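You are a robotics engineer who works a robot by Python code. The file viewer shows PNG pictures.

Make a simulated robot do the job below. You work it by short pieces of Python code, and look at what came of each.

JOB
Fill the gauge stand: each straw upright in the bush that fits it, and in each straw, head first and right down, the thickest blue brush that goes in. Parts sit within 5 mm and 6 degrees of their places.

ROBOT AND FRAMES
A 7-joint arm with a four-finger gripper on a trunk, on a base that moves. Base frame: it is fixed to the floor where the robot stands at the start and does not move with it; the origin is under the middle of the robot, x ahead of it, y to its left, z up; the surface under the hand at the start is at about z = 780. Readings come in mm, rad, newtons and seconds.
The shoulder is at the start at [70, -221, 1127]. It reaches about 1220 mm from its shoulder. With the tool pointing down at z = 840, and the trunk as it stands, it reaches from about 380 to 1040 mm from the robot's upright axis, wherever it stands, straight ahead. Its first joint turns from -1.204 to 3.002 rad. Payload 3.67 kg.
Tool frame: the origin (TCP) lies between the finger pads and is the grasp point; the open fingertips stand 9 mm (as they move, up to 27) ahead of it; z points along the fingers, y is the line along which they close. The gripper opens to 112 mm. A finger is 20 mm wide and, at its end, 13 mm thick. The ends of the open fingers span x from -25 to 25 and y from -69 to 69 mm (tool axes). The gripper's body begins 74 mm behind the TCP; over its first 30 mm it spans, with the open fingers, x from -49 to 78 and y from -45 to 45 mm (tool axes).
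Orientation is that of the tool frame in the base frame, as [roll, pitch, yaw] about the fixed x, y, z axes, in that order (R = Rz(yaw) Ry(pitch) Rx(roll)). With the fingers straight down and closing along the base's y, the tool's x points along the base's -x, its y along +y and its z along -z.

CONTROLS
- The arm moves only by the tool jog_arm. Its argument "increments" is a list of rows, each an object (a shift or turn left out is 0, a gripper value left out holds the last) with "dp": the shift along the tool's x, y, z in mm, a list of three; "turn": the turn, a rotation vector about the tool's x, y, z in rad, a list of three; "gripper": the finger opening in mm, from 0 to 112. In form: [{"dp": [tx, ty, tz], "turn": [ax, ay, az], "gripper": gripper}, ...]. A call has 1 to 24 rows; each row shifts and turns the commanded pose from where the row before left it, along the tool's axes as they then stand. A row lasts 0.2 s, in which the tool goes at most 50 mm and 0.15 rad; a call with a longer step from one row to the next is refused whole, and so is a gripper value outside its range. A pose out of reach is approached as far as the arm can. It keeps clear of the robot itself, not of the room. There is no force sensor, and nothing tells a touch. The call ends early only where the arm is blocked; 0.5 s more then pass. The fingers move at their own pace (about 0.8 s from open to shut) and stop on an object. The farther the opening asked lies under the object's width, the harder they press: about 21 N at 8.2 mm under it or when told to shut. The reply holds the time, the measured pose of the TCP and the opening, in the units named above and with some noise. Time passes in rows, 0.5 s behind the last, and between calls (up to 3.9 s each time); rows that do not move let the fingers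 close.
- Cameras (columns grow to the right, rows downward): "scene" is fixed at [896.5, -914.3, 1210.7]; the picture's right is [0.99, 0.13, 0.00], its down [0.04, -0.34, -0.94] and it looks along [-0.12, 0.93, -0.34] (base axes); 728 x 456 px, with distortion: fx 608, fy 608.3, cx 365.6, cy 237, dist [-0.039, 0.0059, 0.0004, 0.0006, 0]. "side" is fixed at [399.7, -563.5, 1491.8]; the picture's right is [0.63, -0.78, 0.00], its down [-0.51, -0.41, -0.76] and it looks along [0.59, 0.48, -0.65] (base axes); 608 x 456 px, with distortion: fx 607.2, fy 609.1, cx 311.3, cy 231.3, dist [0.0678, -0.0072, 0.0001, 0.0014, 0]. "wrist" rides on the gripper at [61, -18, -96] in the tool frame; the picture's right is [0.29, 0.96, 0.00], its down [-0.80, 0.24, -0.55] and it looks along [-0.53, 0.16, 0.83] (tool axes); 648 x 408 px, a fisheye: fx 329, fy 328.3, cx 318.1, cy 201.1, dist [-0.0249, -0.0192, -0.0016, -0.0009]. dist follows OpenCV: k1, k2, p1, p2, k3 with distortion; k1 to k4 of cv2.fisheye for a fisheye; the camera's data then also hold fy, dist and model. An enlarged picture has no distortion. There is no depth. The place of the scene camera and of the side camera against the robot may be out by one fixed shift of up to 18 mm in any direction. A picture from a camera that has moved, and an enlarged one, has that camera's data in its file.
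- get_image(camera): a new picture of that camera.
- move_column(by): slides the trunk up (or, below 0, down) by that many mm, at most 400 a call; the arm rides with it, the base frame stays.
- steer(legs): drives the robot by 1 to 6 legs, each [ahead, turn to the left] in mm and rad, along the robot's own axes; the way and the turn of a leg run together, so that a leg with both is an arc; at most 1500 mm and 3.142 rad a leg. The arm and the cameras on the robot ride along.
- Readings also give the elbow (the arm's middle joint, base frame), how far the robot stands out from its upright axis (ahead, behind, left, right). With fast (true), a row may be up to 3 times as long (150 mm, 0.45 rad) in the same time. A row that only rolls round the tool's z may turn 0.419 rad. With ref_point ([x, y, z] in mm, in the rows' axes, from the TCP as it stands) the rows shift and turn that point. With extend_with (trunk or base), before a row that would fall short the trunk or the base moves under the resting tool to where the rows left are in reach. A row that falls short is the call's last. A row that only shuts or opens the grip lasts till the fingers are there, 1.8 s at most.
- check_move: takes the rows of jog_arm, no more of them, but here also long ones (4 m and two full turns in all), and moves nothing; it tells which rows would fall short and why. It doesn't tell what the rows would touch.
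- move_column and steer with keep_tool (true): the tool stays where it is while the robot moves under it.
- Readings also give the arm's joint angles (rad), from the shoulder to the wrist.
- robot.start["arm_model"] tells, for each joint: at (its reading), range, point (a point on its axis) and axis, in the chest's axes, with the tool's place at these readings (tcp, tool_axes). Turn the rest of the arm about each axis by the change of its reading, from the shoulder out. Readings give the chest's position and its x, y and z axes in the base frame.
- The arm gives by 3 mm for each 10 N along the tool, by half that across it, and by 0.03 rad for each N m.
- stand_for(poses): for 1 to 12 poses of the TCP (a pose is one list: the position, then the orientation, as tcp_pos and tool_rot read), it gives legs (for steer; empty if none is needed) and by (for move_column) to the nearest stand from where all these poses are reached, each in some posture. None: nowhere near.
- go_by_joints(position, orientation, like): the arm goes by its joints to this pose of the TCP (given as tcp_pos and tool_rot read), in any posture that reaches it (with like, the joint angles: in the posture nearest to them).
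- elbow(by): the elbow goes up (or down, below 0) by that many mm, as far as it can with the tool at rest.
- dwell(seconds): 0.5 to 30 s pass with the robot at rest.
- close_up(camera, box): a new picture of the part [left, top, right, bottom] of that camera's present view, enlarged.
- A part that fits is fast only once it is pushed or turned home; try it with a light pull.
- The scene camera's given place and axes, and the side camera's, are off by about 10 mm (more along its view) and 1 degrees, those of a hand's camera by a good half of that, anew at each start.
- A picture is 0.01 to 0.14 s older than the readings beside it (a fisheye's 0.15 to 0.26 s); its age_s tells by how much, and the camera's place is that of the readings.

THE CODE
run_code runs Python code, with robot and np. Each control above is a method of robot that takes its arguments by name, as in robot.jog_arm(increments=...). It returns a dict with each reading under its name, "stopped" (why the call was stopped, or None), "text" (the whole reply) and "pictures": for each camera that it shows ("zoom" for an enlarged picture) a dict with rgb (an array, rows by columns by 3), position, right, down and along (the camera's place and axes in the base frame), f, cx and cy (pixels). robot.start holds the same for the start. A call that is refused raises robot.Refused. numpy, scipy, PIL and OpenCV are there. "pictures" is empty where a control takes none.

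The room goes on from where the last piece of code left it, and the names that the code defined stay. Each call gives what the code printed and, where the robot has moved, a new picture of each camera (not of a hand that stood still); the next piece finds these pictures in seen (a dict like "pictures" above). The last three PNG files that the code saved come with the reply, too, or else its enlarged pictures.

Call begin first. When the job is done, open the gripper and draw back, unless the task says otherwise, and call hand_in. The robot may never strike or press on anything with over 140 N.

Request:
begin()

```text
The code runs in /workdir/runs/start0.
time_s: 0.0
tcp_pos: [630.9, -74.1, 1081.5]
tool_rot: [-3.141, 0.001, 3.141]
grip_width: 111.8
joint angles: [2.759, 0.098, 0.382, 1.99, -0.302, -0.848, 0.529]
elbow: [295.6, -258.8, 1597.4]
trunk travel left (down, up): [-575.0, 265.0]
robot x, y, heading: [8.2, 0.2, -0.004]
stands out: [700.0, 280.0, 300.0, 336.0]
chest position: [0.6, -0.0, 1127.1]
chest axes: [[1.0, 0.0, -0.0001], [0.0, 1.0, 0.0002], [0.0001, -0.0002, 1.0]]
at 0 s; pictures: scene, wrist, side
```

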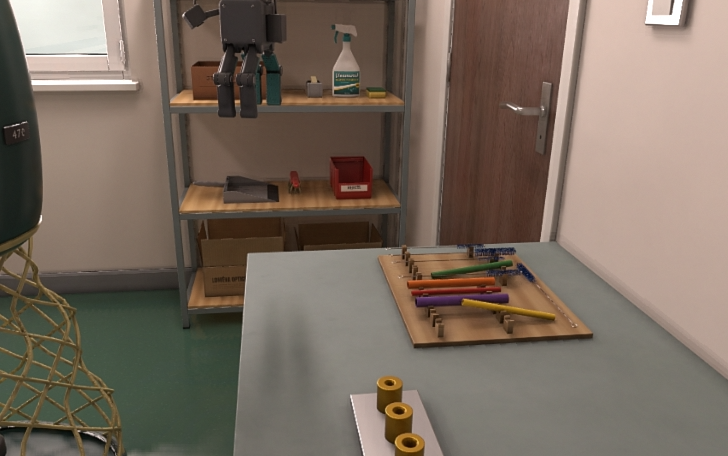

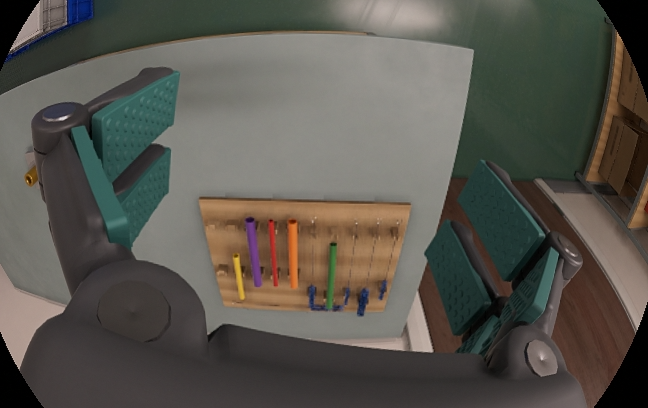

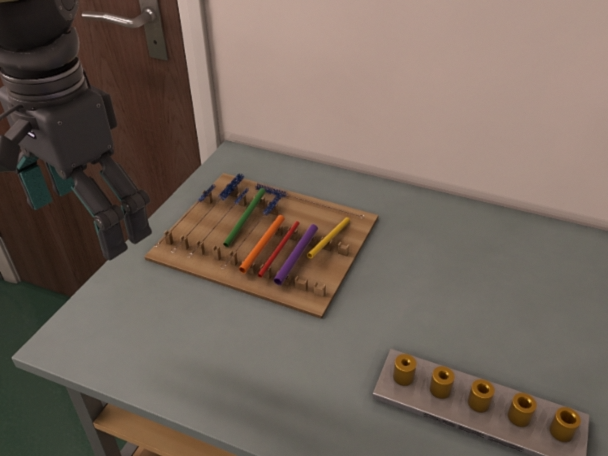

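```python
import json
print({k:v for k,v in robot.start.items() if k not in('pictures',)})
for k,v in robot.start['pictures'].items():
    print(k,{a:b for a,b in v.items() if a!='rgb'})
r=robot.close_up(camera='side',box=[130,150,400,330])
print({a:b for a,b in r['pictures']['zoom'].items() if a!='rgb'}, r['pictures']['zoom']['rgb'].shape)
r=robot.close_up(camera='scene',box=[370,225,610,360])
r=robot.close_up(camera='side',box=[360,330,608,456])
```

```text
{'stopped': None, 'text': 'time_s: 0.0\ntcp_pos: [630.9, -74.1, 1081.5]\ntool_rot: [-3.141, 0.001, 3.141]\ngrip_width: 111.8\njoint angles: [2.759, 0.098, 0.382, 1.99, -0.302, -0.848, 0.529]\nelbow: [295.6, -258.8, 1597.4]\ntrunk travel left (down, up): [-575.0, 265.0]\nrobot x, y, heading: [8.2, 0.2, -0.004]\nstands out: [700.0, 280.0, 300.0, 336.0]\nchest position: [0.6, -0.0, 1127.1]\nchest axes: [[1.0, 0.0, -0.0001], [0.0, 1.0, 0.0002], [0.0001, -0.0002, 1.0]]', 'time_s': 0.0, 'tcp_pos': [630.9, -74.1, 1081.5], 'tool_rot': [-3.141, 0.001, 3.141], 'grip_width': 111.8, 'joint angles': [2.759, 0.098, 0.382, 1.99, -0.302, -0.848, 0.529], 'elbow': [295.6, -258.8, 1597.4], 'trunk travel left (down, up)': [-575.0, 265.0], 'robot x, y, heading': [8.2, 0.2, -0.004], 'stands out': [700.0, 280.0, 300.0, 336.0], 'chest position': [0.6, -0.0, 1127.1], 'chest axes': [[1.0, 0.0, -0.0001], [0.0, 1.0, 0.0002], [0.0001, -0.0002, 1.0]], 'arm_model': {'at': [2.76006, 0.09791, 0.3824, 1.99002, -0.30177, -0.84893, 0.52866], 'range': [[-1.15192, 2.96706], [-0.40143, 2.56563], [-2.56563, 2.56563], [0.03491, 2.51327], [-2.86234, 2.86234], [-2.00713, 2.00713], [-3.00197, 3.00197]], 'point': [[69.8, -135.9, 0.1], [69.8, -221.2, 0.1], [127.6, -236.4, 144.2], [294.4, -258.3, 469.1], [419.4, -197.9, 393.8], [631.0, -74.3, 178.2], [631.0, -74.3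, 123.2]], 'axis': [[0.0, -1.0, 0.0002], [0.9281, -0.0001, -0.3722], [0.3705, -0.0975, 0.9237], [-0.3125, 0.9234, 0.2228], [0.6482, 0.3788, -0.6606], [0.5048, -0.8632, 0.0004], [0.0004, -0.0002, -1.0]], 'slides': [False, False, False, False, False, False, False], 'tcp': [631.1, -74.3, -43.3], 'tool_axes': [[-1.0, -0.0005, -0.0004], [-0.0005, 1.0, -0.0002], [0.0004, -0.0002, -1.0]]}}
scene {'position': array([ 896.5, -914.3, 1210.7]), 'right': array([0.9918, 0.1277, 0.    ]), 'down': array([ 0.0437, -0.3397, -0.9395]), 'along': array([-0.12  ,  0.9318, -0.3425]), 'f': 608.0, 'cx': 365.6, 'cy': 237.0, 'fy': 608.3, 'dist': array([-0.039 ,  0.0059,  0.0004,  0.0006,  0.    ]), 'model': 'radial', 'age_s': 0.036}
wrist {'position': array([ 570.6,  -91.9, 1178.6]), 'right': array([-2.876e-01,  9.578e-01, -1.000e-04]), 'down': array([0.7978, 0.2396, 0.5533]), 'along': array([ 0.53  ,  0.1589, -0.833 ]), 'f': 329.0, 'cx': 318.1, 'cy': 201.1, 'fy': 328.3, 'dist': array([-0.0249, -0.0192, -0.0016, -0.0009]), 'model': 'fisheye', 'age_s': 0.212}
side {'position': array([ 399.7, -563.5, 1491.8]), 'right': array([ 0.6307, -0.776 ,  0.    ]), 'down': array([-0.5075, -0.4124, -0.7565]), 'along': array([ 0.5871,  0.4771, -0.654 ]), 'f': 607.2, 'cx': 311.3, 'cy': 231.3, 'fy': 609.1, 'dist': array([ 0.0678, -0.0072,  0.0001,  0.0014,  0.    ]), 'model': 'radial', 'age_s': 0.052}
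{'position': array([ 399.7, -563.5, 1491.8]), 'right': array([ 0.6307, -0.776 ,  0.    ]), 'down': array([-0.5075, -0.4124, -0.7565]), 'along': array([ 0.5871,  0.4771, -0.654 ]), 'f': 1372.3, 'cx': 407.8, 'cy': 207.6, 'age_s': 0.052} (454, 608, 3)
at 0 s; pictures: 002_zoom.png, 003_zoom.png, 004_zoom.png
```

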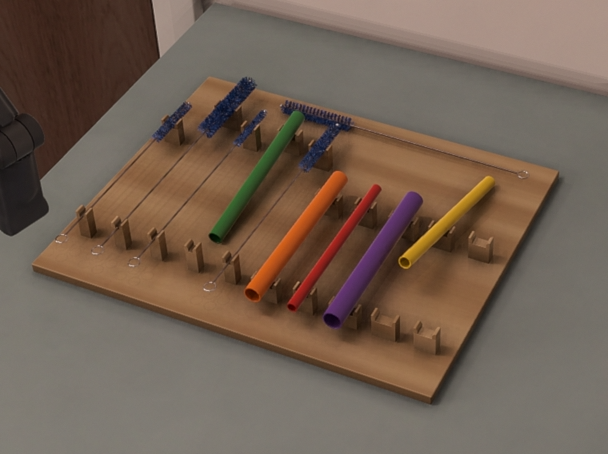

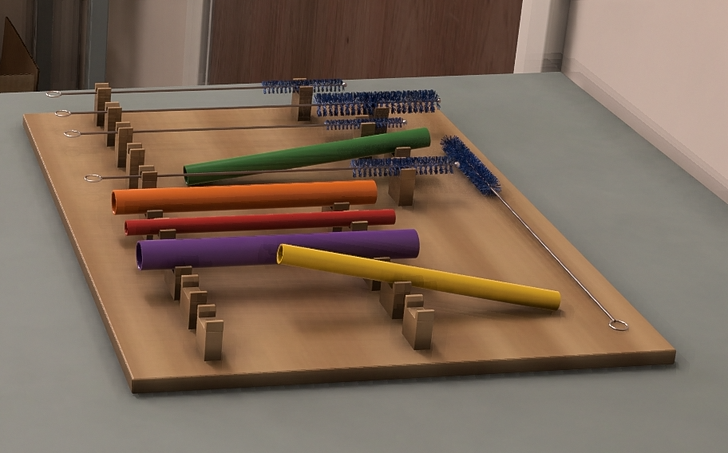

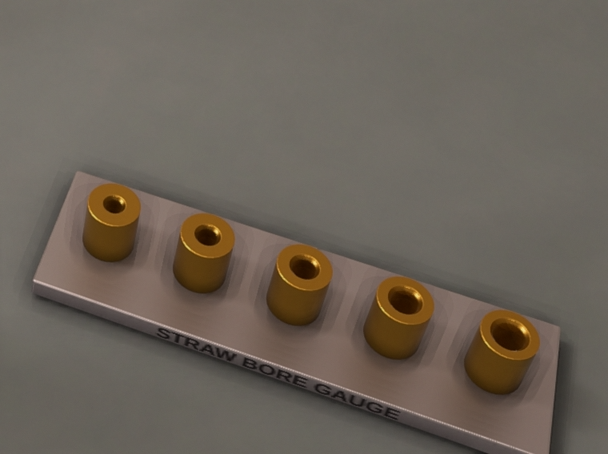

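```python
import cv2, os
from PIL import Image
from scipy.spatial.transform import Rotation as Rot
np.set_printoptions(precision=2,suppress=True,linewidth=160)
def ray(p,u,v):
    f=p['f'];fy=p.get('fy',f)
    K=np.array([[f,0,p['cx']],[0,fy,p['cy']],[0,0,1.]])
    pt=np.array([[[u,v]]],float)
    if 'dist' in p and p.get('model')=='fisheye':
        x,y=cv2.fisheye.undistortPoints(pt,K,np.array(p['dist'],float))[0,0]
    elif 'dist' in p:
        x,y=cv2.undistortPoints(pt,K,np.array(p['dist'],float))[0,0]
    else:
        x,y=(u-p['cx'])/f,(v-p['cy'])/fy
    d=x*np.array(p['right'])+y*np.array(p['down'])+np.array(p['along'])
    return np.array(p['position'],float),d/np.linalg.norm(d)
def proj(p,X):
    X=np.atleast_2d(np.array(X,float))-p['position']
    c=np.stack([X@p['right'],X@p['down'],X@p['along']],1)
    f=p['f'];fy=p.get('fy',f)
    K=np.array([[f,0,p['cx']],[0,fy,p['cy']],[0,0,1.]])
    if 'dist' in p and p.get('model')=='fisheye':
        return cv2.fisheye.projectPoints(c[None],np.zeros(3),np.zeros(3),K,np.array(p['dist'],float))[0][0]
    elif 'dist' in p:
        return cv2.projectPoints(c,np.zeros(3),np.zeros(3),K,np.array(p['dist'],float))[0][:,0]
    return np.stack([c[:,0]/c[:,2]*f+p['cx'],c[:,1]/c[:,2]*fy+p['cy']],1)
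def onz(p,u,v,z):
    o,d=ray(p,u,v);return o+d*(z-o[2])/d[2]
def tri(obs):
    A=np.zeros((3,3));b=np.zeros(3);rs=[]
    for p,u,v in obs:
        o,d=ray(p,u,v);M=np.eye(3)-np.outer(d,d);A+=M;b+=M@o;rs.append((o,M))
    X=np.linalg.solve(A,b)
    return X,[round(float(np.linalg.norm(M@(X-o))),1) for o,M in rs]
def zoom(cam,box):
    return robot.close_up(camera=cam,box=[int(b) for b in box])['pictures']['zoom']
Z={}
Z['s1']=zoom('side',[145,165,285,270])
Z['s2']=zoom('side',[230,200,370,305])
Z['w1']=zoom('wrist',[190,185,420,330])
print(os.listdir('.'))
```

```text
['now.json', '.link', '.new', '.mark', '.shown', 'printed.txt', 'pics']
at 0 s; pictures: 005_zoom.png, 006_zoom.png, 007_zoom.png
```

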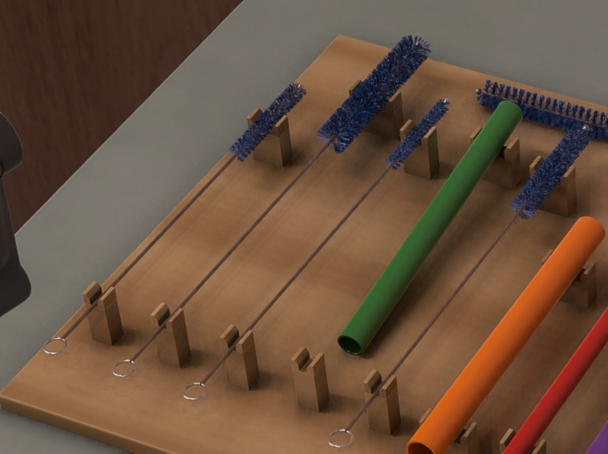

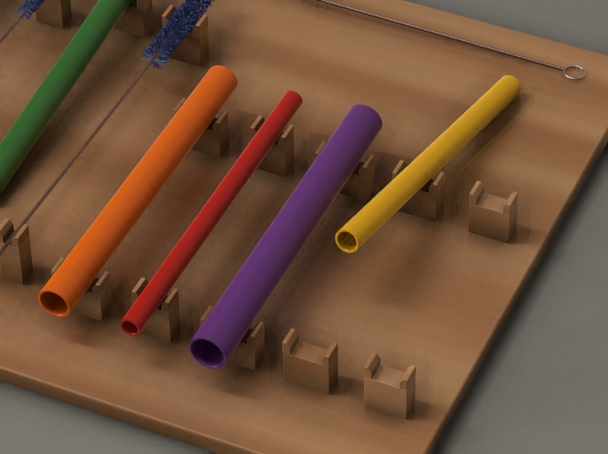

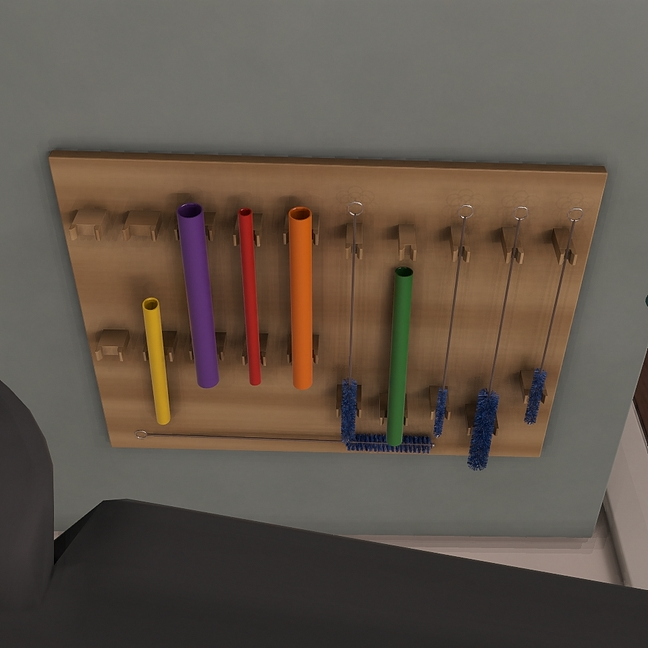

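```python
w=Z['w1'];s1=Z['s1'];s2=Z['s2']
P={}
P['purple0']=tri([(w,190,211),(s2,208,352)])
P['red0']=tri([(w,246,212),(s2,130,328)])
P['orange0']=tri([(w,300,214),(s2,54,303)])
P['yellow0']=tri([(w,151,303),(s2,346,241)])
P['green0']=tri([(w,404,272),(s1,350,345)])
P['purple1']=tri([(w,208,381),(s2,364,118)])
P['red1']=tri([(w,255,381),(s2,293,98)])
P['orange1']=tri([(w,303,383),(s2,223,78)])
P['yellow1']=tri([(w,164,420),(s2,510,85)])
P['green1']=tri([(w,395,440),(s1,510,110)])
P['ringA']=tri([(w,575,214),(s1,55,346)])
P['ringB']=tri([(w,521,213),(s1,124,368)])
P['ringC']=tri([(w,466,211),(s1,195,391)])
P['ringD']=tri([(w,356,208),(s1,341,438)])
P['ringE']=tri([(w,141,434),(s2,574,72)])
P['tipA']=tri([(w,530,421),(s1,301,87)])
P['tipB']=tri([(w,477,466),(s1,420,43)])
P['tipC']=tri([(w,438,436),(s1,447,101)])
P['tipD']=tri([(w,348,443),(s1,587,128)])
P['c1']=tri([(w,606,172),(s1,0,397)])
P['c2']=tri([(w,540,457),(s1,338,35)])
for k,v in P.items():print(k,v)
sc=robot.start['pictures']['scene'];sd=robot.start['pictures']['side']
for a,b in [((389,381),(405,361)),((398,408),(443,374)),((409,440),(483,387))]:
    print(tri([(sc,*a),(sd,*b)]))
print(tri([(sc,414,343),(sd,323,313)]),tri([(sc,592,333),(sd,379,215)]),tri([(sc,378,256),(sd,146,256)]))
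print(tri([(sc,248,253),(sd,13,358)]),tri([(sc,557,242),(sd,225,141)]))
Z['c1']=zoom('scene',[340,360,470,456])
```

```text
purple0 (array([ 876.55, -104.38,  808.76]), [8.5, 8.5])
red0 (array([868.25, -73.96, 808.4 ]), [8.3, 8.3])
orange0 (array([859.32, -44.63, 810.03]), [8.1, 8.1])
yellow0 (array([ 944.79, -113.61,  817.91]), [9.0, 9.0])
green0 (array([895.66,  30.18, 795.19]), [8.2, 8.2])
purple1 (array([1014.65,  -66.99,  806.57]), [8.7, 8.7])
red1 (array([1006.57,  -36.93,  806.02]), [8.9, 8.9])
orange1 (array([999.85,  -5.72, 804.94]), [8.5, 8.5])
yellow1 (array([1084.61,  -88.4 ,  789.29]), [8.9, 8.9])
green1 (array([1036.84,   71.46,  806.27]), [8.8, 8.8])
ringA (array([809.29,  99.15, 817.55]), [7.5, 7.5])
ringB (array([819.11,  71.72, 814.89]), [7.7, 7.7])
ringC (array([828.17,  42.81, 813.08]), [8.0, 8.0])
ringD (array([846.26, -15.72, 810.26]), [8.3, 8.3])
ringE (array([1111.29, -101.99,  785.35]), [9.6, 9.6])
tipA (array([996.96, 158.48, 800.6 ]), [8.9, 8.9])
tipB (array([1053.93,  140.99,  800.64]), [8.6, 8.6])
tipC (array([1028.78,  101.12,  801.97]), [8.6, 8.6])
tipD (array([1052.08,   41.17,  803.23]), [8.0, 8.0])
c1 (array([788.49, 111.8 , 799.63]), [7.3, 7.3])
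c2 (array([1053.61,  194.74,  781.28]), [8.4, 8.4])
(array([ 853.02, -351.39,  843.63]), [5.1, 5.1])
(array([ 866.37, -399.37,  844.19]), [4.8, 4.8])
(array([ 880.51, -447.26,  844.46]), [5.1, 5.1])
(array([ 873.93, -199.68,  806.85]), [6.8, 6.8]) (array([1118.65, -132.23,  802.41]), [7.7, 7.7]) (array([791.36, 104.33, 804.98]), [5.1, 5.1])
(array([550.35,  89.85, 801.63]), [2.0, 2.0]) (array([1136.63,  273.12,  786.64]), [5.7, 5.7])
at 0 s; pictures: 008_zoom.png
```

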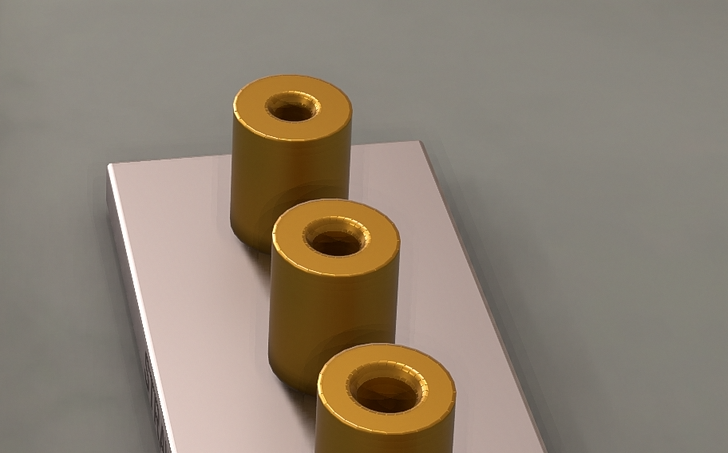

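```python
import time
t=time.time()
for i in range(5):
    r=robot.get_image(camera='wrist')
    p=r['pictures']['wrist']
    print({k:v for k,v in r.items() if k not in('pictures','text')}, p['position'],np.array(p['along'])*100)
print(time.time()-t)
for i in range(6):
    r=robot.dwell(seconds=0.5)
    print(r['time_s'],r['tcp_pos'],r['tool_rot'],r['grip_width'],r['joint angles'],r['chest position'])
print(r['text'])
print([a for a in dir(robot) if not a.startswith('_')])
```

```text
{'stopped': None, 'taken': ''} [ 570.6  -91.9 1178.6] [ 53.    15.89 -83.3 ]
{'stopped': None, 'taken': ''} [ 570.6  -91.9 1178.6] [ 53.    15.89 -83.3 ]
{'stopped': None, 'taken': ''} [ 570.6  -91.9 1178.6] [ 53.    15.89 -83.3 ]
{'stopped': None, 'taken': ''} [ 570.6  -91.9 1178.6] [ 53.    15.89 -83.3 ]
{'stopped': None, 'taken': ''} [ 570.6  -91.9 1178.6] [ 53.    15.89 -83.3 ]
5.02134895324707
0.5 [630.9, -74.2, 1081.6] [-3.141, 0.001, 3.141] 111.8 [2.759, 0.098, 0.382, 1.99, -0.302, -0.848, 0.529] [0.6, -0.0, 1127.1]
1.0 [630.9, -74.1, 1081.5] [-3.141, 0.001, 3.141] 111.8 [2.759, 0.098, 0.382, 1.99, -0.302, -0.848, 0.529] [0.6, -0.0, 1127.1]
1.5 [630.9, -74.1, 1081.5] [-3.141, 0.001, 3.141] 111.8 [2.759, 0.098, 0.382, 1.99, -0.302, -0.848, 0.529] [0.6, -0.0, 1127.1]
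2.0 [630.9, -74.1, 1081.5] [-3.141, 0.001, 3.141] 111.8 [2.759, 0.098, 0.382, 1.99, -0.302, -0.848, 0.529] [0.6, -0.0, 1127.1]
2.5 [630.9, -74.1, 1081.5] [-3.141, 0.001, 3.141] 111.8 [2.759, 0.098, 0.382, 1.99, -0.302, -0.848, 0.529] [0.6, -0.0, 1127.1]
3.1 [630.9, -74.1, 1081.5] [-3.141, 0.001, 3.141] 111.8 [2.759, 0.098, 0.382, 1.99, -0.302, -0.848, 0.529] [0.6, -0.0, 1127.1]
time_s: 3.1
tcp_pos: [630.9, -74.1, 1081.5]
tool_rot: [-3.141, 0.001, 3.141]
grip_width: 111.8
joint angles: [2.759, 0.098, 0.382, 1.99, -0.302, -0.848, 0.529]
elbow: [295.6, -258.8, 1597.4]
trunk travel left (down, up): [-575.0, 265.0]
robot x, y, heading: [8.2, 0.2, -0.004]
stands out: [700.0, 280.0, 300.0, 336.0]
chest position: [0.6, -0.0, 1127.1]
chest axes: [[1.0, 0.0, -0.0002], [0.0, 1.0, 0.0002], [0.0002, -0.0002, 1.0]]
['Refused', 'start']
at 3 s; pictures: scene, wrist, side
```

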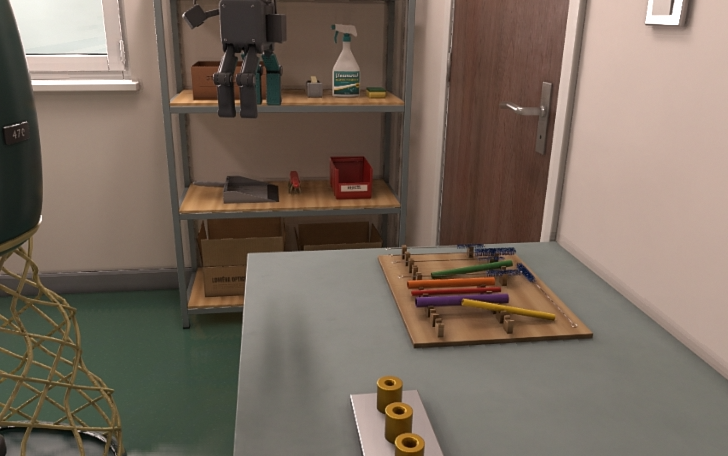

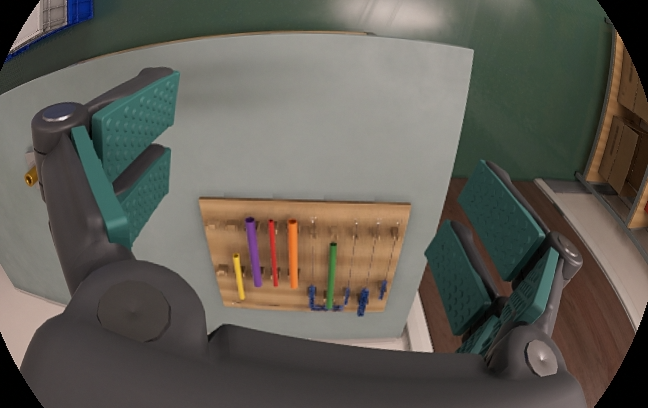

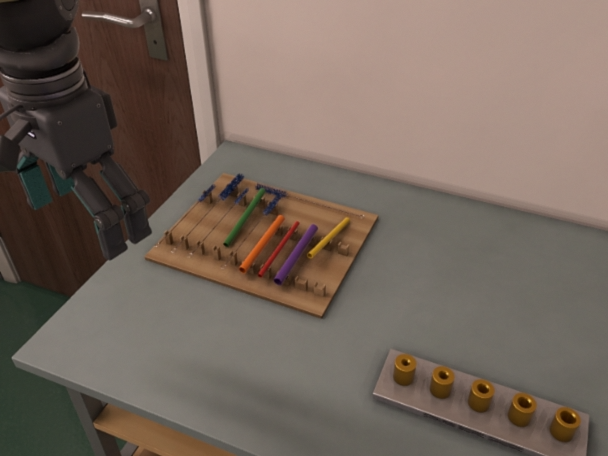

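```python
AM=robot.start['arm_model']
Q0=np.array(AM['at']);PT=np.array(AM['point']);AX=np.array(AM['axis']);AX/=np.linalg.norm(AX,axis=1)[:,None]
RNG=np.array(AM['range'])
def fk(q,chest=np.zeros(3),full=False):
    R=np.eye(3);t=np.zeros(3);pts=[]
    for i in range(7):
        pts.append(R@PT[i]+t+chest)
        Ri=Rot.from_rotvec(AX[i]*(q[i]-Q0[i])).as_matrix()
        t=R@(PT[i]-Ri@PT[i])+t;R=R@Ri
    p=R@np.array(AM['tcp'])+t+chest;Rt=R@np.array(AM['tool_axes']).T
    return (p,Rt,np.array(pts)) if full else (p,Rt)
def rpy(R):return Rot.from_matrix(R).as_euler('xyz').tolist()
def RM(e):return Rot.from_euler('xyz',e).as_matrix()
def Rdown(yaw,tilt=0):
    # head direction has heading yaw (deg); tilt>0: fingers lean toward the head direction
    c,s=np.cos(np.radians(yaw)),np.sin(np.radians(yaw))
    R=np.array([[-c,-s,0],[-s,c,0],[0,0,-1.]]).T
    return R@Rot.from_euler('y',-tilt,degrees=True).as_matrix()
def Rhor(phi,tilt=0):
    # tool z heading phi, pitched down by tilt, x up
    c,s=np.cos(np.radians(phi)),np.sin(np.radians(phi))
    z=np.array([c,s,0]);x=np.array([0,0,1.]);y=np.cross(z,x)
    return np.array([x,y,z]).T@Rot.from_euler('y',-tilt,degrees=True).as_matrix()
print(Rdown(15,20),Rhor(15,20))
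poses=[[1090,-30,800]+rpy(Rdown(105)),[870,120,820]+rpy(Rdown(15)),[990,-105,820]+rpy(Rdown(15)),[1090,-30,950]+rpy(Rdown(105)),[855,-350,900]+rpy(Rhor(15)),[910,-545,1150]+rpy(Rhor(15))]
print(robot.stand_for(poses=poses))
print(np.linalg.norm(PT[3]-PT[1]),np.linalg.norm(PT[5]-PT[3]))
```

```text
[[-0.91 -0.26  0.33]
 [-0.24  0.97  0.09]
 [-0.34  0.   -0.94]] [[ 0.33  0.26  0.91]
 [ 0.09 -0.97  0.24]
 [ 0.94  0.   -0.34]]
solution.py:74: UserWarning: Gimbal lock detected. Setting third angle to zero since it is not possible to uniquely determine all angles.
{'stopped': None, 'text': 'legs: [[0.0, 0.321], [237.2, 0.0], [0.0, -0.321]]\nby: 0.0', 'legs': [[0.0, 0.321], [237.2, 0.0], [0.0, -0.321]], 'by': 0.0, 'pictures': {}}
521.3276992449183 481.433661058302
at 3 s; pictures: scene, wrist, side
```

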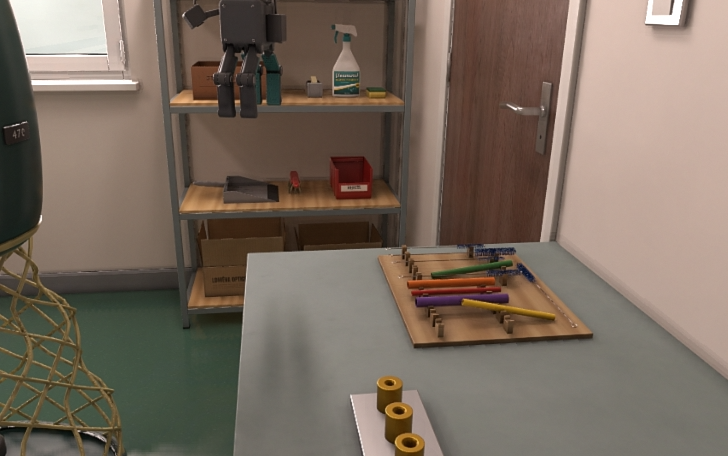

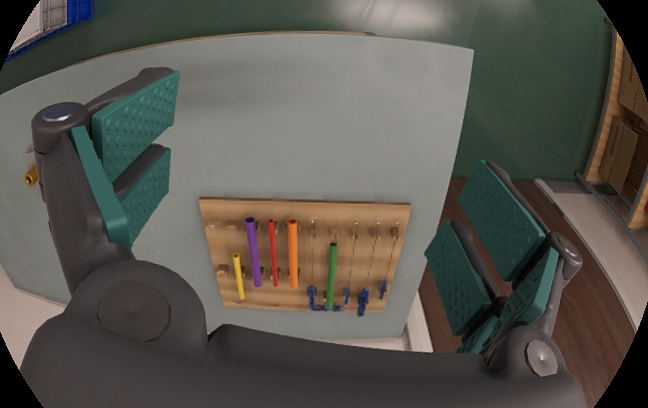

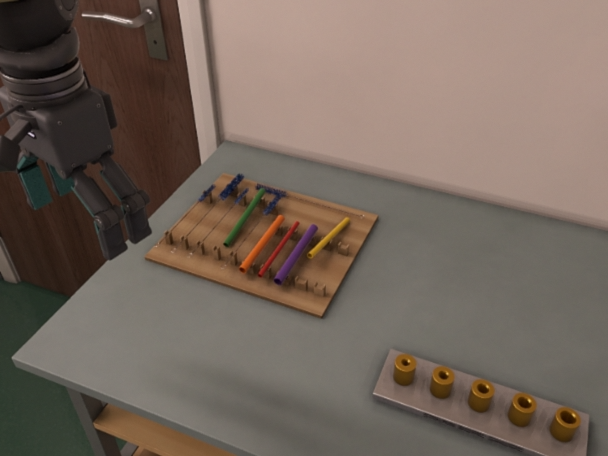

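```python
import warnings;warnings.filterwarnings('ignore')
r=robot.steer(legs=[[0,0.27],[130,0]])
print(r['text'],r['stopped'])
```

```text
time_s: 5.7
tcp_pos: [749.3, 127.9, 1084.0]
tool_rot: [3.141, 0.0, -2.876]
grip_width: 111.8
joint angles: [2.759, 0.098, 0.382, 1.99, -0.302, -0.85, 0.527]
elbow: [472.2, -134.2, 1594.1]
trunk travel left (down, up): [-575.0, 265.0]
robot x, y, heading: [122.6, 30.3, 0.265]
stands out: [700.0, 280.0, 300.0, 335.0]
chest position: [121.3, 33.1, 1127.5]
chest axes: [[0.9645, 0.264, 0.0006], [-0.264, 0.9645, 0.0002], [-0.0005, -0.0003, 1.0]] None
at 6 s; pictures: scene, wrist, side
```

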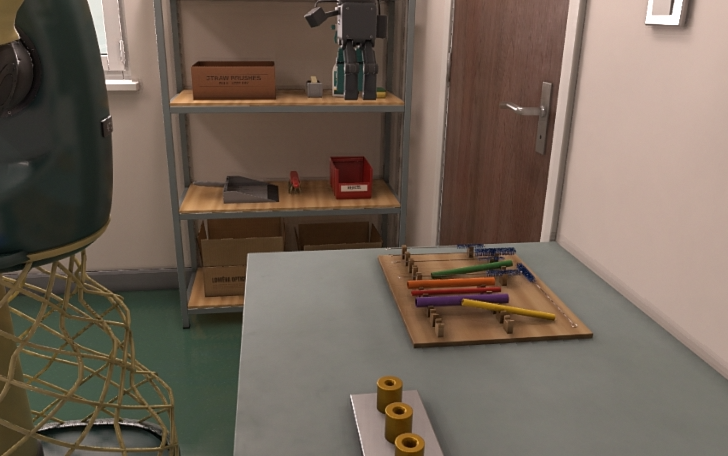

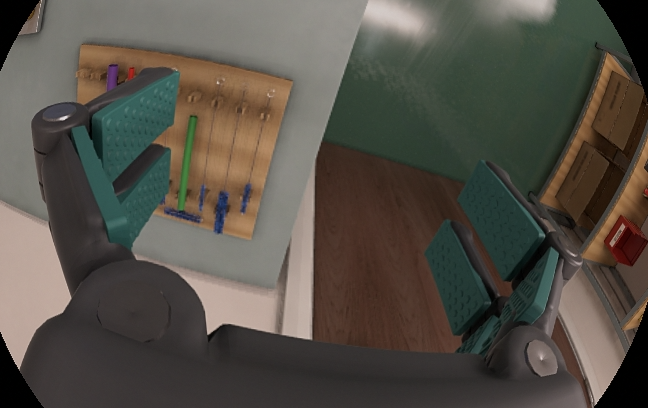

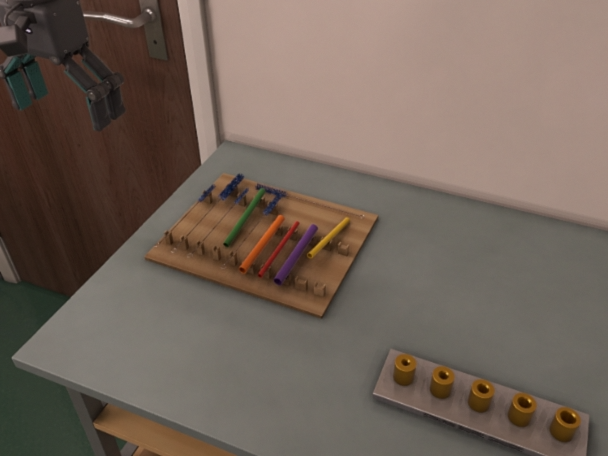

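```python
ST={'r':r}
def state(r=None):
    if r is not None: ST['r']=r
    r=ST['r'];return np.array(r['tcp_pos'],float),RM(r['tool_rot'])
def plan(p0,R0,p1,R1,step=30,astep=0.1,grip=None):
    rv=Rot.from_matrix(R0.T@R1).as_rotvec()
    n=int(max(1,np.ceil(np.linalg.norm(p1-p0)/step),np.ceil(np.linalg.norm(rv)/astep)))
    rows=[];R=R0.copy()
    for i in range(n):
        row={'dp':(R.T@((p1-p0)/n)).tolist(),'turn':(rv/n).tolist()}
        if grip is not None:row['gripper']=float(grip)
        rows.append(row);R=R@Rot.from_rotvec(rv/n).as_matrix()
    return rows
def run(rows):
    for i in range(0,len(rows),24):
        r=robot.jog_arm(increments=rows[i:i+24]);state(r)
        if r['stopped']:
            print('STOPPED',r['stopped']);return r
    return r
def err(p1,R1):
    p,R=state();return p1-p,np.degrees(Rot.from_matrix(R1@R.T).as_rotvec())
def goto(p1,R1=None,step=30,astep=0.1,grip=None,fix=0,say=True):
    p0,R0=state();p1=np.array(p1,float)
    if R1 is None:R1=R0
    r=run(plan(p0,R0,p1,R1,step,astep,grip))
    for k in range(fix):
        if r['stopped']:break
        e,a=err(p1,R1)
        if np.linalg.norm(e)<0.25 and np.linalg.norm(a)<0.12:break
        p0,R0=state();r=run(plan(p0,R0,p1,R1,step,astep))
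    if say:
        e,a=err(p1,R1);print('at',state()[0],'err',e,a,'g',r['grip_width'],'q',np.array(r['joint angles']),'cz',r['chest position'][2])
    return r
zl=zoom('scene',[180,50,290,110])
r=goto([930,20,960],Rdown(15.2))
print(r['text'])
print(r['pictures'].keys())
for i in range(3):
    r=robot.dwell(seconds=0.5);state(r);print(r['tcp_pos'],r['tool_rot'])
```

```text
at [931.1  20.4 958.2] err [-1.1 -0.4  1.8] [ 0.08 -0.16 -0.07] g 111.8 q [ 2.44  0.22  0.21  1.71 -0.43 -0.8   0.33] cz 1126.6
time_s: 8.0
tcp_pos: [931.1, 20.4, 958.2]
tool_rot: [-3.141, -0.003, -2.875]
grip_width: 111.8
joint angles: [2.44, 0.223, 0.208, 1.714, -0.426, -0.801, 0.325]
elbow: [617.8, -173.9, 1491.8]
joints allow a turn about the tool's z of: [2.618, -3.84]
trunk travel left (down, up): [-575.0, 265.0]
robot x, y, heading: [122.3, 30.3, 0.265]
stands out: [845.0, 280.0, 300.0, 407.0]
chest position: [122.3, 33.9, 1126.6]
chest axes: [[0.9645, 0.2641, -0.0003], [-0.2641, 0.9645, 0.0005], [0.0004, -0.0004, 1.0]]
dict_keys([])
[930.6, 20.4, 958.2] [3.141, 0.002, -2.875]
[930.8, 20.5, 958.1] [3.141, 0.002, -2.875]
[930.8, 20.5, 958.0] [3.141, 0.002, -2.875]
at 9 s; pictures: scene, wrist, side, 025_zoom.png
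```

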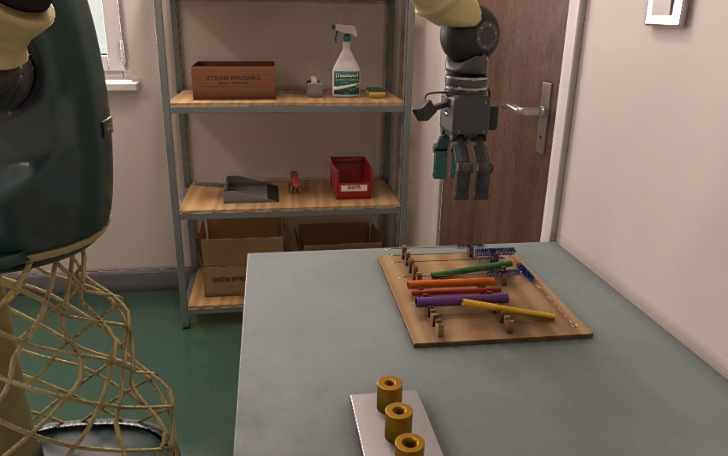

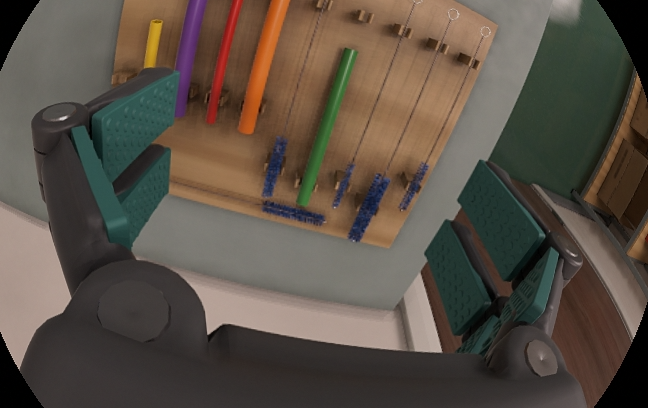

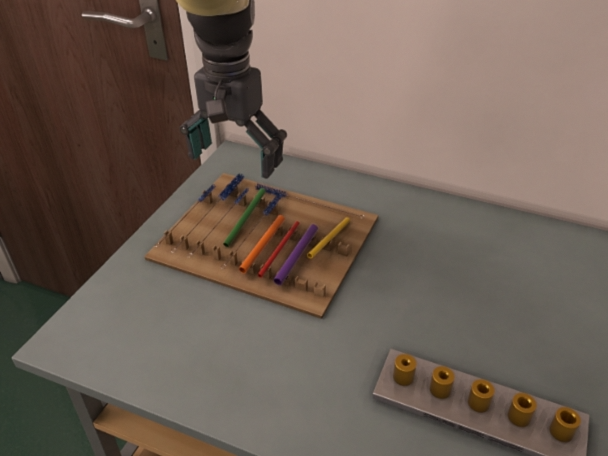

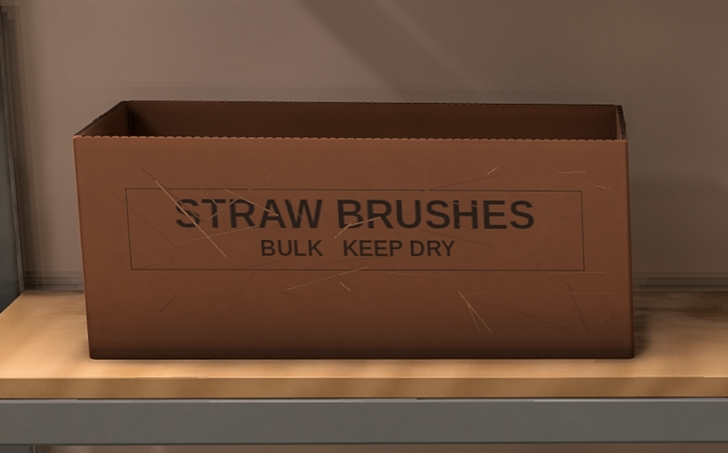

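```python
def snap(cam):
    p=robot.get_image(camera=cam)['pictures'][cam];return p
r=goto([860,10,930],Rdown(15.2));r=robot.dwell(seconds=0.5);state(r)
pw=snap('wrist')
p,R=state();print(p,R.T@(pw['position']-p),(R.T@np.array([pw['right'],pw['down'],pw['along']]).T).T*100)
def look(cam,X,half=54,pic=None,asp=1.0):
    if pic is None:pic=snap(cam)
    u,v=proj(pic,X)[0];H,W=pic['rgb'].shape[:2]
    hx,hy=half,half*asp
    u=np.clip(u,hx,W-hx);v=np.clip(v,hy,H-hy)
    z=zoom(cam,[round(u-hx),round(v-hy),round(u+hx),round(v+hy)]);z['cam']=cam;z['tcp']=state();return z
z1=look('wrist',[828,43,815],60,pw)
z2=look('wrist',[1010,100,805],70,pw)
z3=look('wrist',[868,-74,810],60,pw)
print({a:b for a,b in z1.items() if a!='rgb'},z1['rgb'].shape)
```

```text
at [858.5  12.1 931.7] err [ 1.5 -2.1 -1.7] [-0.08  0.16 -0.07] g 111.8 q [ 2.5   0.21  0.18  1.92 -0.45 -0.65  0.39] cz 1127.1
[858.7  11.8 931.8] [ 59.56 -19.08 -96.63] [[ 28.83  95.76   0.05]
 [-79.79  24.05 -55.28]
 [-52.93  15.91  83.34]]
{'position': array([ 806.1,  -22.4, 1028.3]), 'right': array([-0.53,  0.85, -0.  ]), 'down': array([0.71, 0.44, 0.55]), 'along': array([ 0.47,  0.29, -0.83]), 'f': 1397.3, 'cx': -7.0, 'cy': 866.9, 'age_s': 0.224, 'cam': 'wrist', 'tcp': (array([858.7,  11.8, 931.8]), array([[-0.96, -0.26,  0.  ],
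       [-0.26,  0.96,  0.  ],
       [-0.  ,  0.  , -1.  ]]))} (648, 648, 3)
at 11 s; pictures: scene, wrist, side, 034_zoom.png, 035_zoom.png, 036_zoom.png
```

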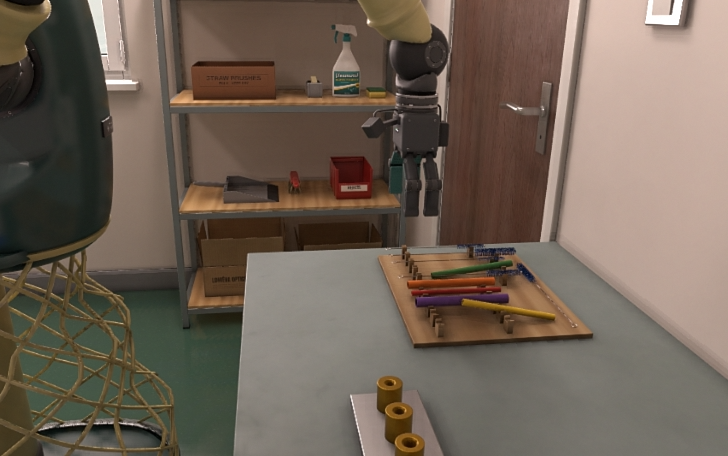

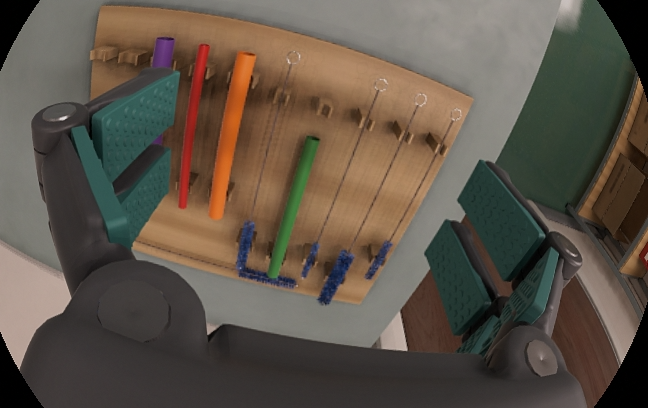

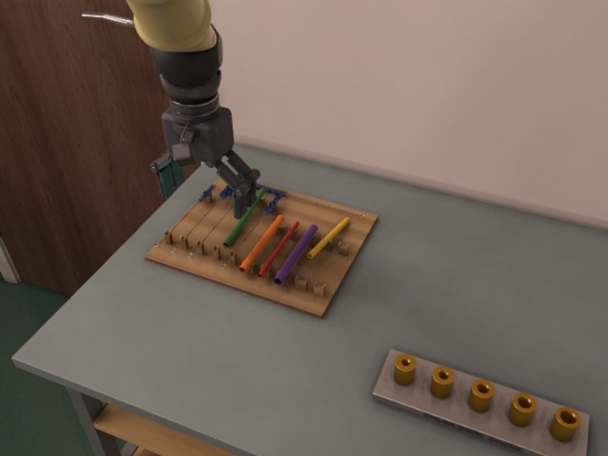

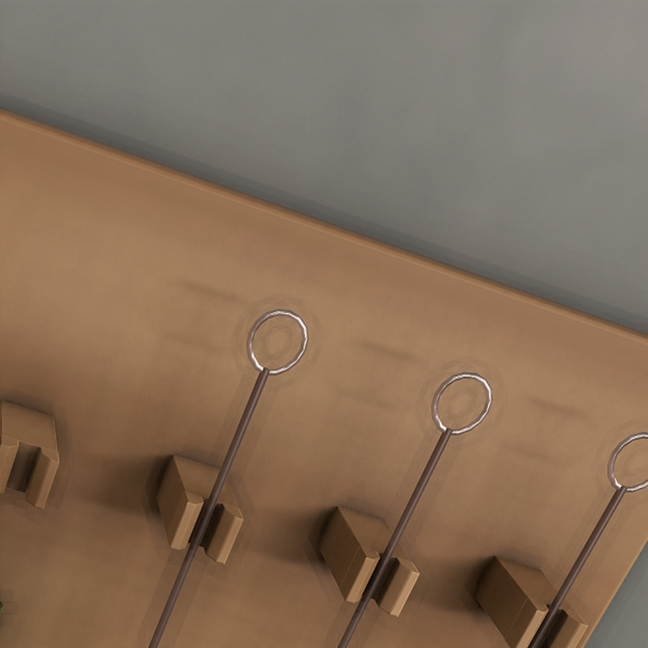

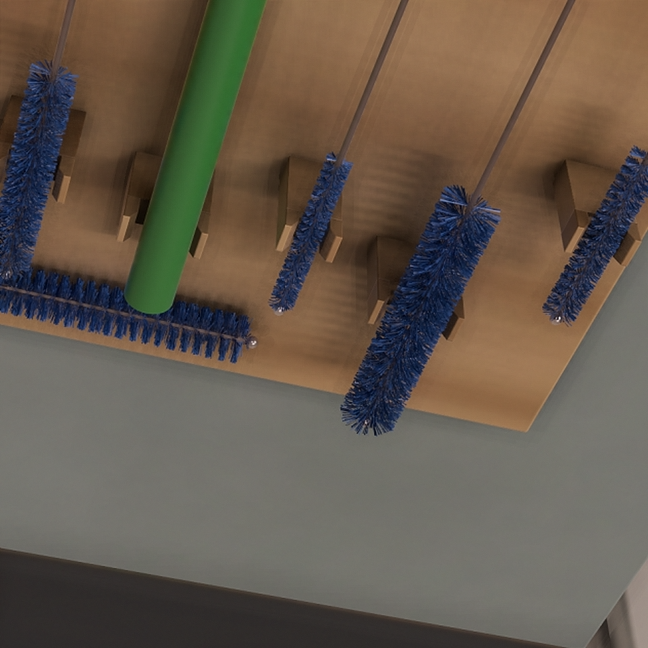

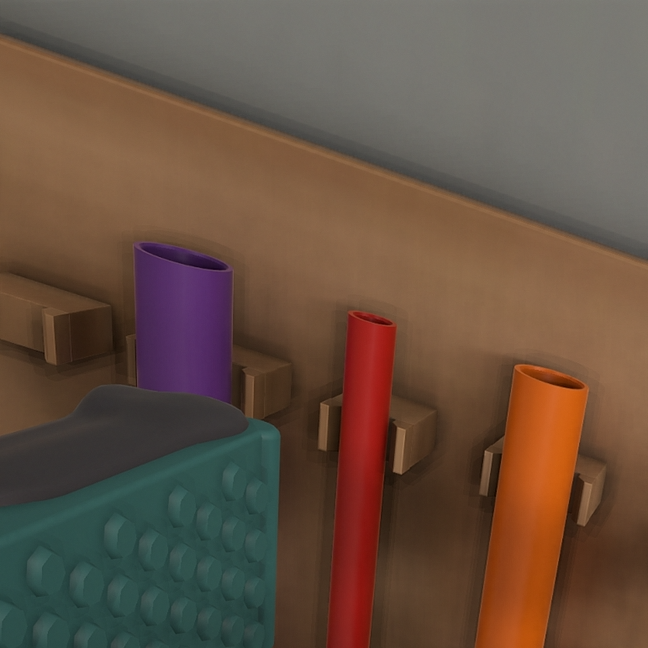

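```python
from scipy.optimize import least_squares,minimize
from scipy import ndimage as ndi
def circ(C,r,n=(0,0,1),N=48):
    n=np.array(n,float);n/=np.linalg.norm(n)
    a=np.cross(n,[0.3,0.9,0.1]);a/=np.linalg.norm(a);b=np.cross(n,a)
    t=np.linspace(0,2*np.pi,N,endpoint=False)
    return np.array(C)+r*(np.outer(np.cos(t),a)+np.outer(np.sin(t),b))
def samp(M,uv):return ndi.map_coordinates(M,[uv[:,1],uv[:,0]],order=1,mode='constant')
def ringmap(z):
    if '_rm' not in z:
        I=z['rgb'];m=cv2.medianBlur(I,21).astype(float)
        D=np.abs(I.astype(float)-m).sum(2)
        z['_rm']=np.minimum(D,60)
    return z['_rm']
def findring(z,C,r=4.7,search=70):
    M=ringmap(z);Mb=ndi.gaussian_filter(M,2.0)
    c=proj(z,C)[0];e=proj(z,circ(C,r))-c
    ei=proj(z,circ(C,r*0.6))-c;eo=proj(z,circ(C,r*1.4))-c
    H,W=M.shape;best=(-1e9,None)
    g=np.arange(-search,search+1,2);U,V=np.meshgrid(g+c[0],g+c[1]);pts=np.stack([U.ravel(),V.ravel()],1)
    def S(ee):return samp(Mb,(pts[:,None,:]+ee[None]).reshape(-1,2)).reshape(len(pts),-1)
    sc_=np.sqrt(S(e)).mean(1)-0.5*np.sqrt(S(ei)).mean(1)-0.5*np.sqrt(S(eo)).mean(1)
    c0=pts[np.argmax(sc_)];M1=ndi.gaussian_filter(M,1.5)
    f=lambda x:-np.sqrt(samp(M1,x[:2]+e*(1+x[2]/30))+1).mean()
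    o=minimize(f,[c0[0],c0[1],0],method='Nelder-Mead',options={'initial_simplex':np.array([c0[0],c0[1],0])+np.vstack([np.zeros(3),np.eye(3)*1.5])})
    return o.x[:2],sc_.max(),r*(1+o.x[2]/30)
LM={'A':np.array([812.,103,808]),'B':np.array([821.,73,808]),'C':np.array([830.,43,808]),'D':np.array([847.,-17,808]),'E':np.array([1111.,-102,788])}
print(findring(z1,LM['C']),findring(z1,LM['B']))
VIEWS=[]
def camaim(R,X,dist,off=(0,0)):
    # TCP position so that X sits on the wrist camera's axis (plus offset) at dist
    c=np.array([61,-18,-96.]);al=np.array([-0.5293,0.1591,0.8334]);ri=np.array([.2883,.9576,0]);dn=np.array([-.7979,.2405,-.5528])
    return np.array(X)-R@(c+al*dist+ri*off[0]+dn*off[1])
def settle(t=0.6):
    r=robot.dwell(seconds=t);state(r);return r
def calview(keys):
    r=settle(1.0);pw=snap('wrist');v={'r':r,'pw':pw,'z':{}}
    for k in keys:
        u,w_=proj(pw,LM[k])[0]
        if 60<u<590 and 15<w_<320:
            v['z'][k]=look('wrist',LM[k],54,pw)
    VIEWS.append(v);return v
Xm=np.array([828,50,808])
for yaw,tilt,dist,off in [(15,0,260,(0,0)),(15,25,260,(0,-40)),(-40,0,260,(0,-20)),(-40,-25,240,(0,0)),(60,-20,240,(0,-30)),(105,0,260,(0,-10))]:
    R=Rdown(yaw,tilt);p=camaim(R,Xm,dist,off);p[2]=max(p[2],905)
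    r=goto(p,R)
    if r['stopped']:break
    v=calview('ABCDE');print(list(v['z']))
```

```text
(array([276.61, 341.6 ]), np.float64(3.4203699099915097), np.float64(4.344070970572693)) (array([460.94, 403.12]), np.float64(3.452691800424157), np.float64(4.323871594738426))
at [761.1   3.8 929.2] err [-1.06  3.8  -0.52] [-0.07 -0.32  0.18] g 111.8 q [ 2.61  0.17  0.16  2.15 -0.45 -0.53  0.46] cz 1126.3
['A', 'B', 'C', 'D', 'E']
at [734.7  12.8 918.7] err [-0.57 -2.18 -0.17] [ 0.12  0.07 -0.04] g 111.8 q [ 2.68 -0.18  0.02  2.42 -0.45  0.2   0.59] cz 1126.4
['A', 'B', 'C', 'D', 'E']
at [770.4  74.9 938.2] err [-0.8  -0.12  1.54] [ 0.29 -0.24 -0.15] g 111.8 q [ 2.61 -0.09  0.13  2.07  0.02 -0.54  1.1 ] cz 1126.0
['A', 'B', 'C', 'D']
at [802.1  43.6 931.7] err [ 0.76  1.15 -1.52] [-0.2   0.05  0.4 ] g 111.8 q [ 2.46  0.27  0.17  1.9   0.07 -0.83  0.92] cz 1127.5
['A', 'B', 'C', 'D']
at [838.9  46.9 934.1] err [ 1.18 -1.92  1.62] [-0.12  0.03 -0.07] g 111.8 q [ 2.37  0.2   0.39  1.78 -0.67 -1.1  -0.12] cz 1128.7
['A', 'B', 'C', 'D']
at [866.1 -10.9 934.4] err [-0.09  0.02 -0.19] [ 0.29  0.04 -0.06] g 111.8 q [ 2.4   0.55  0.46  1.91 -0.97 -0.91 -0.82] cz 1127.8
['A', 'B', 'C', 'D']
at 30 s; pictures: scene, wrist, side, 079_zoom.png, 080_zoom.png, 081_zoom.png
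```

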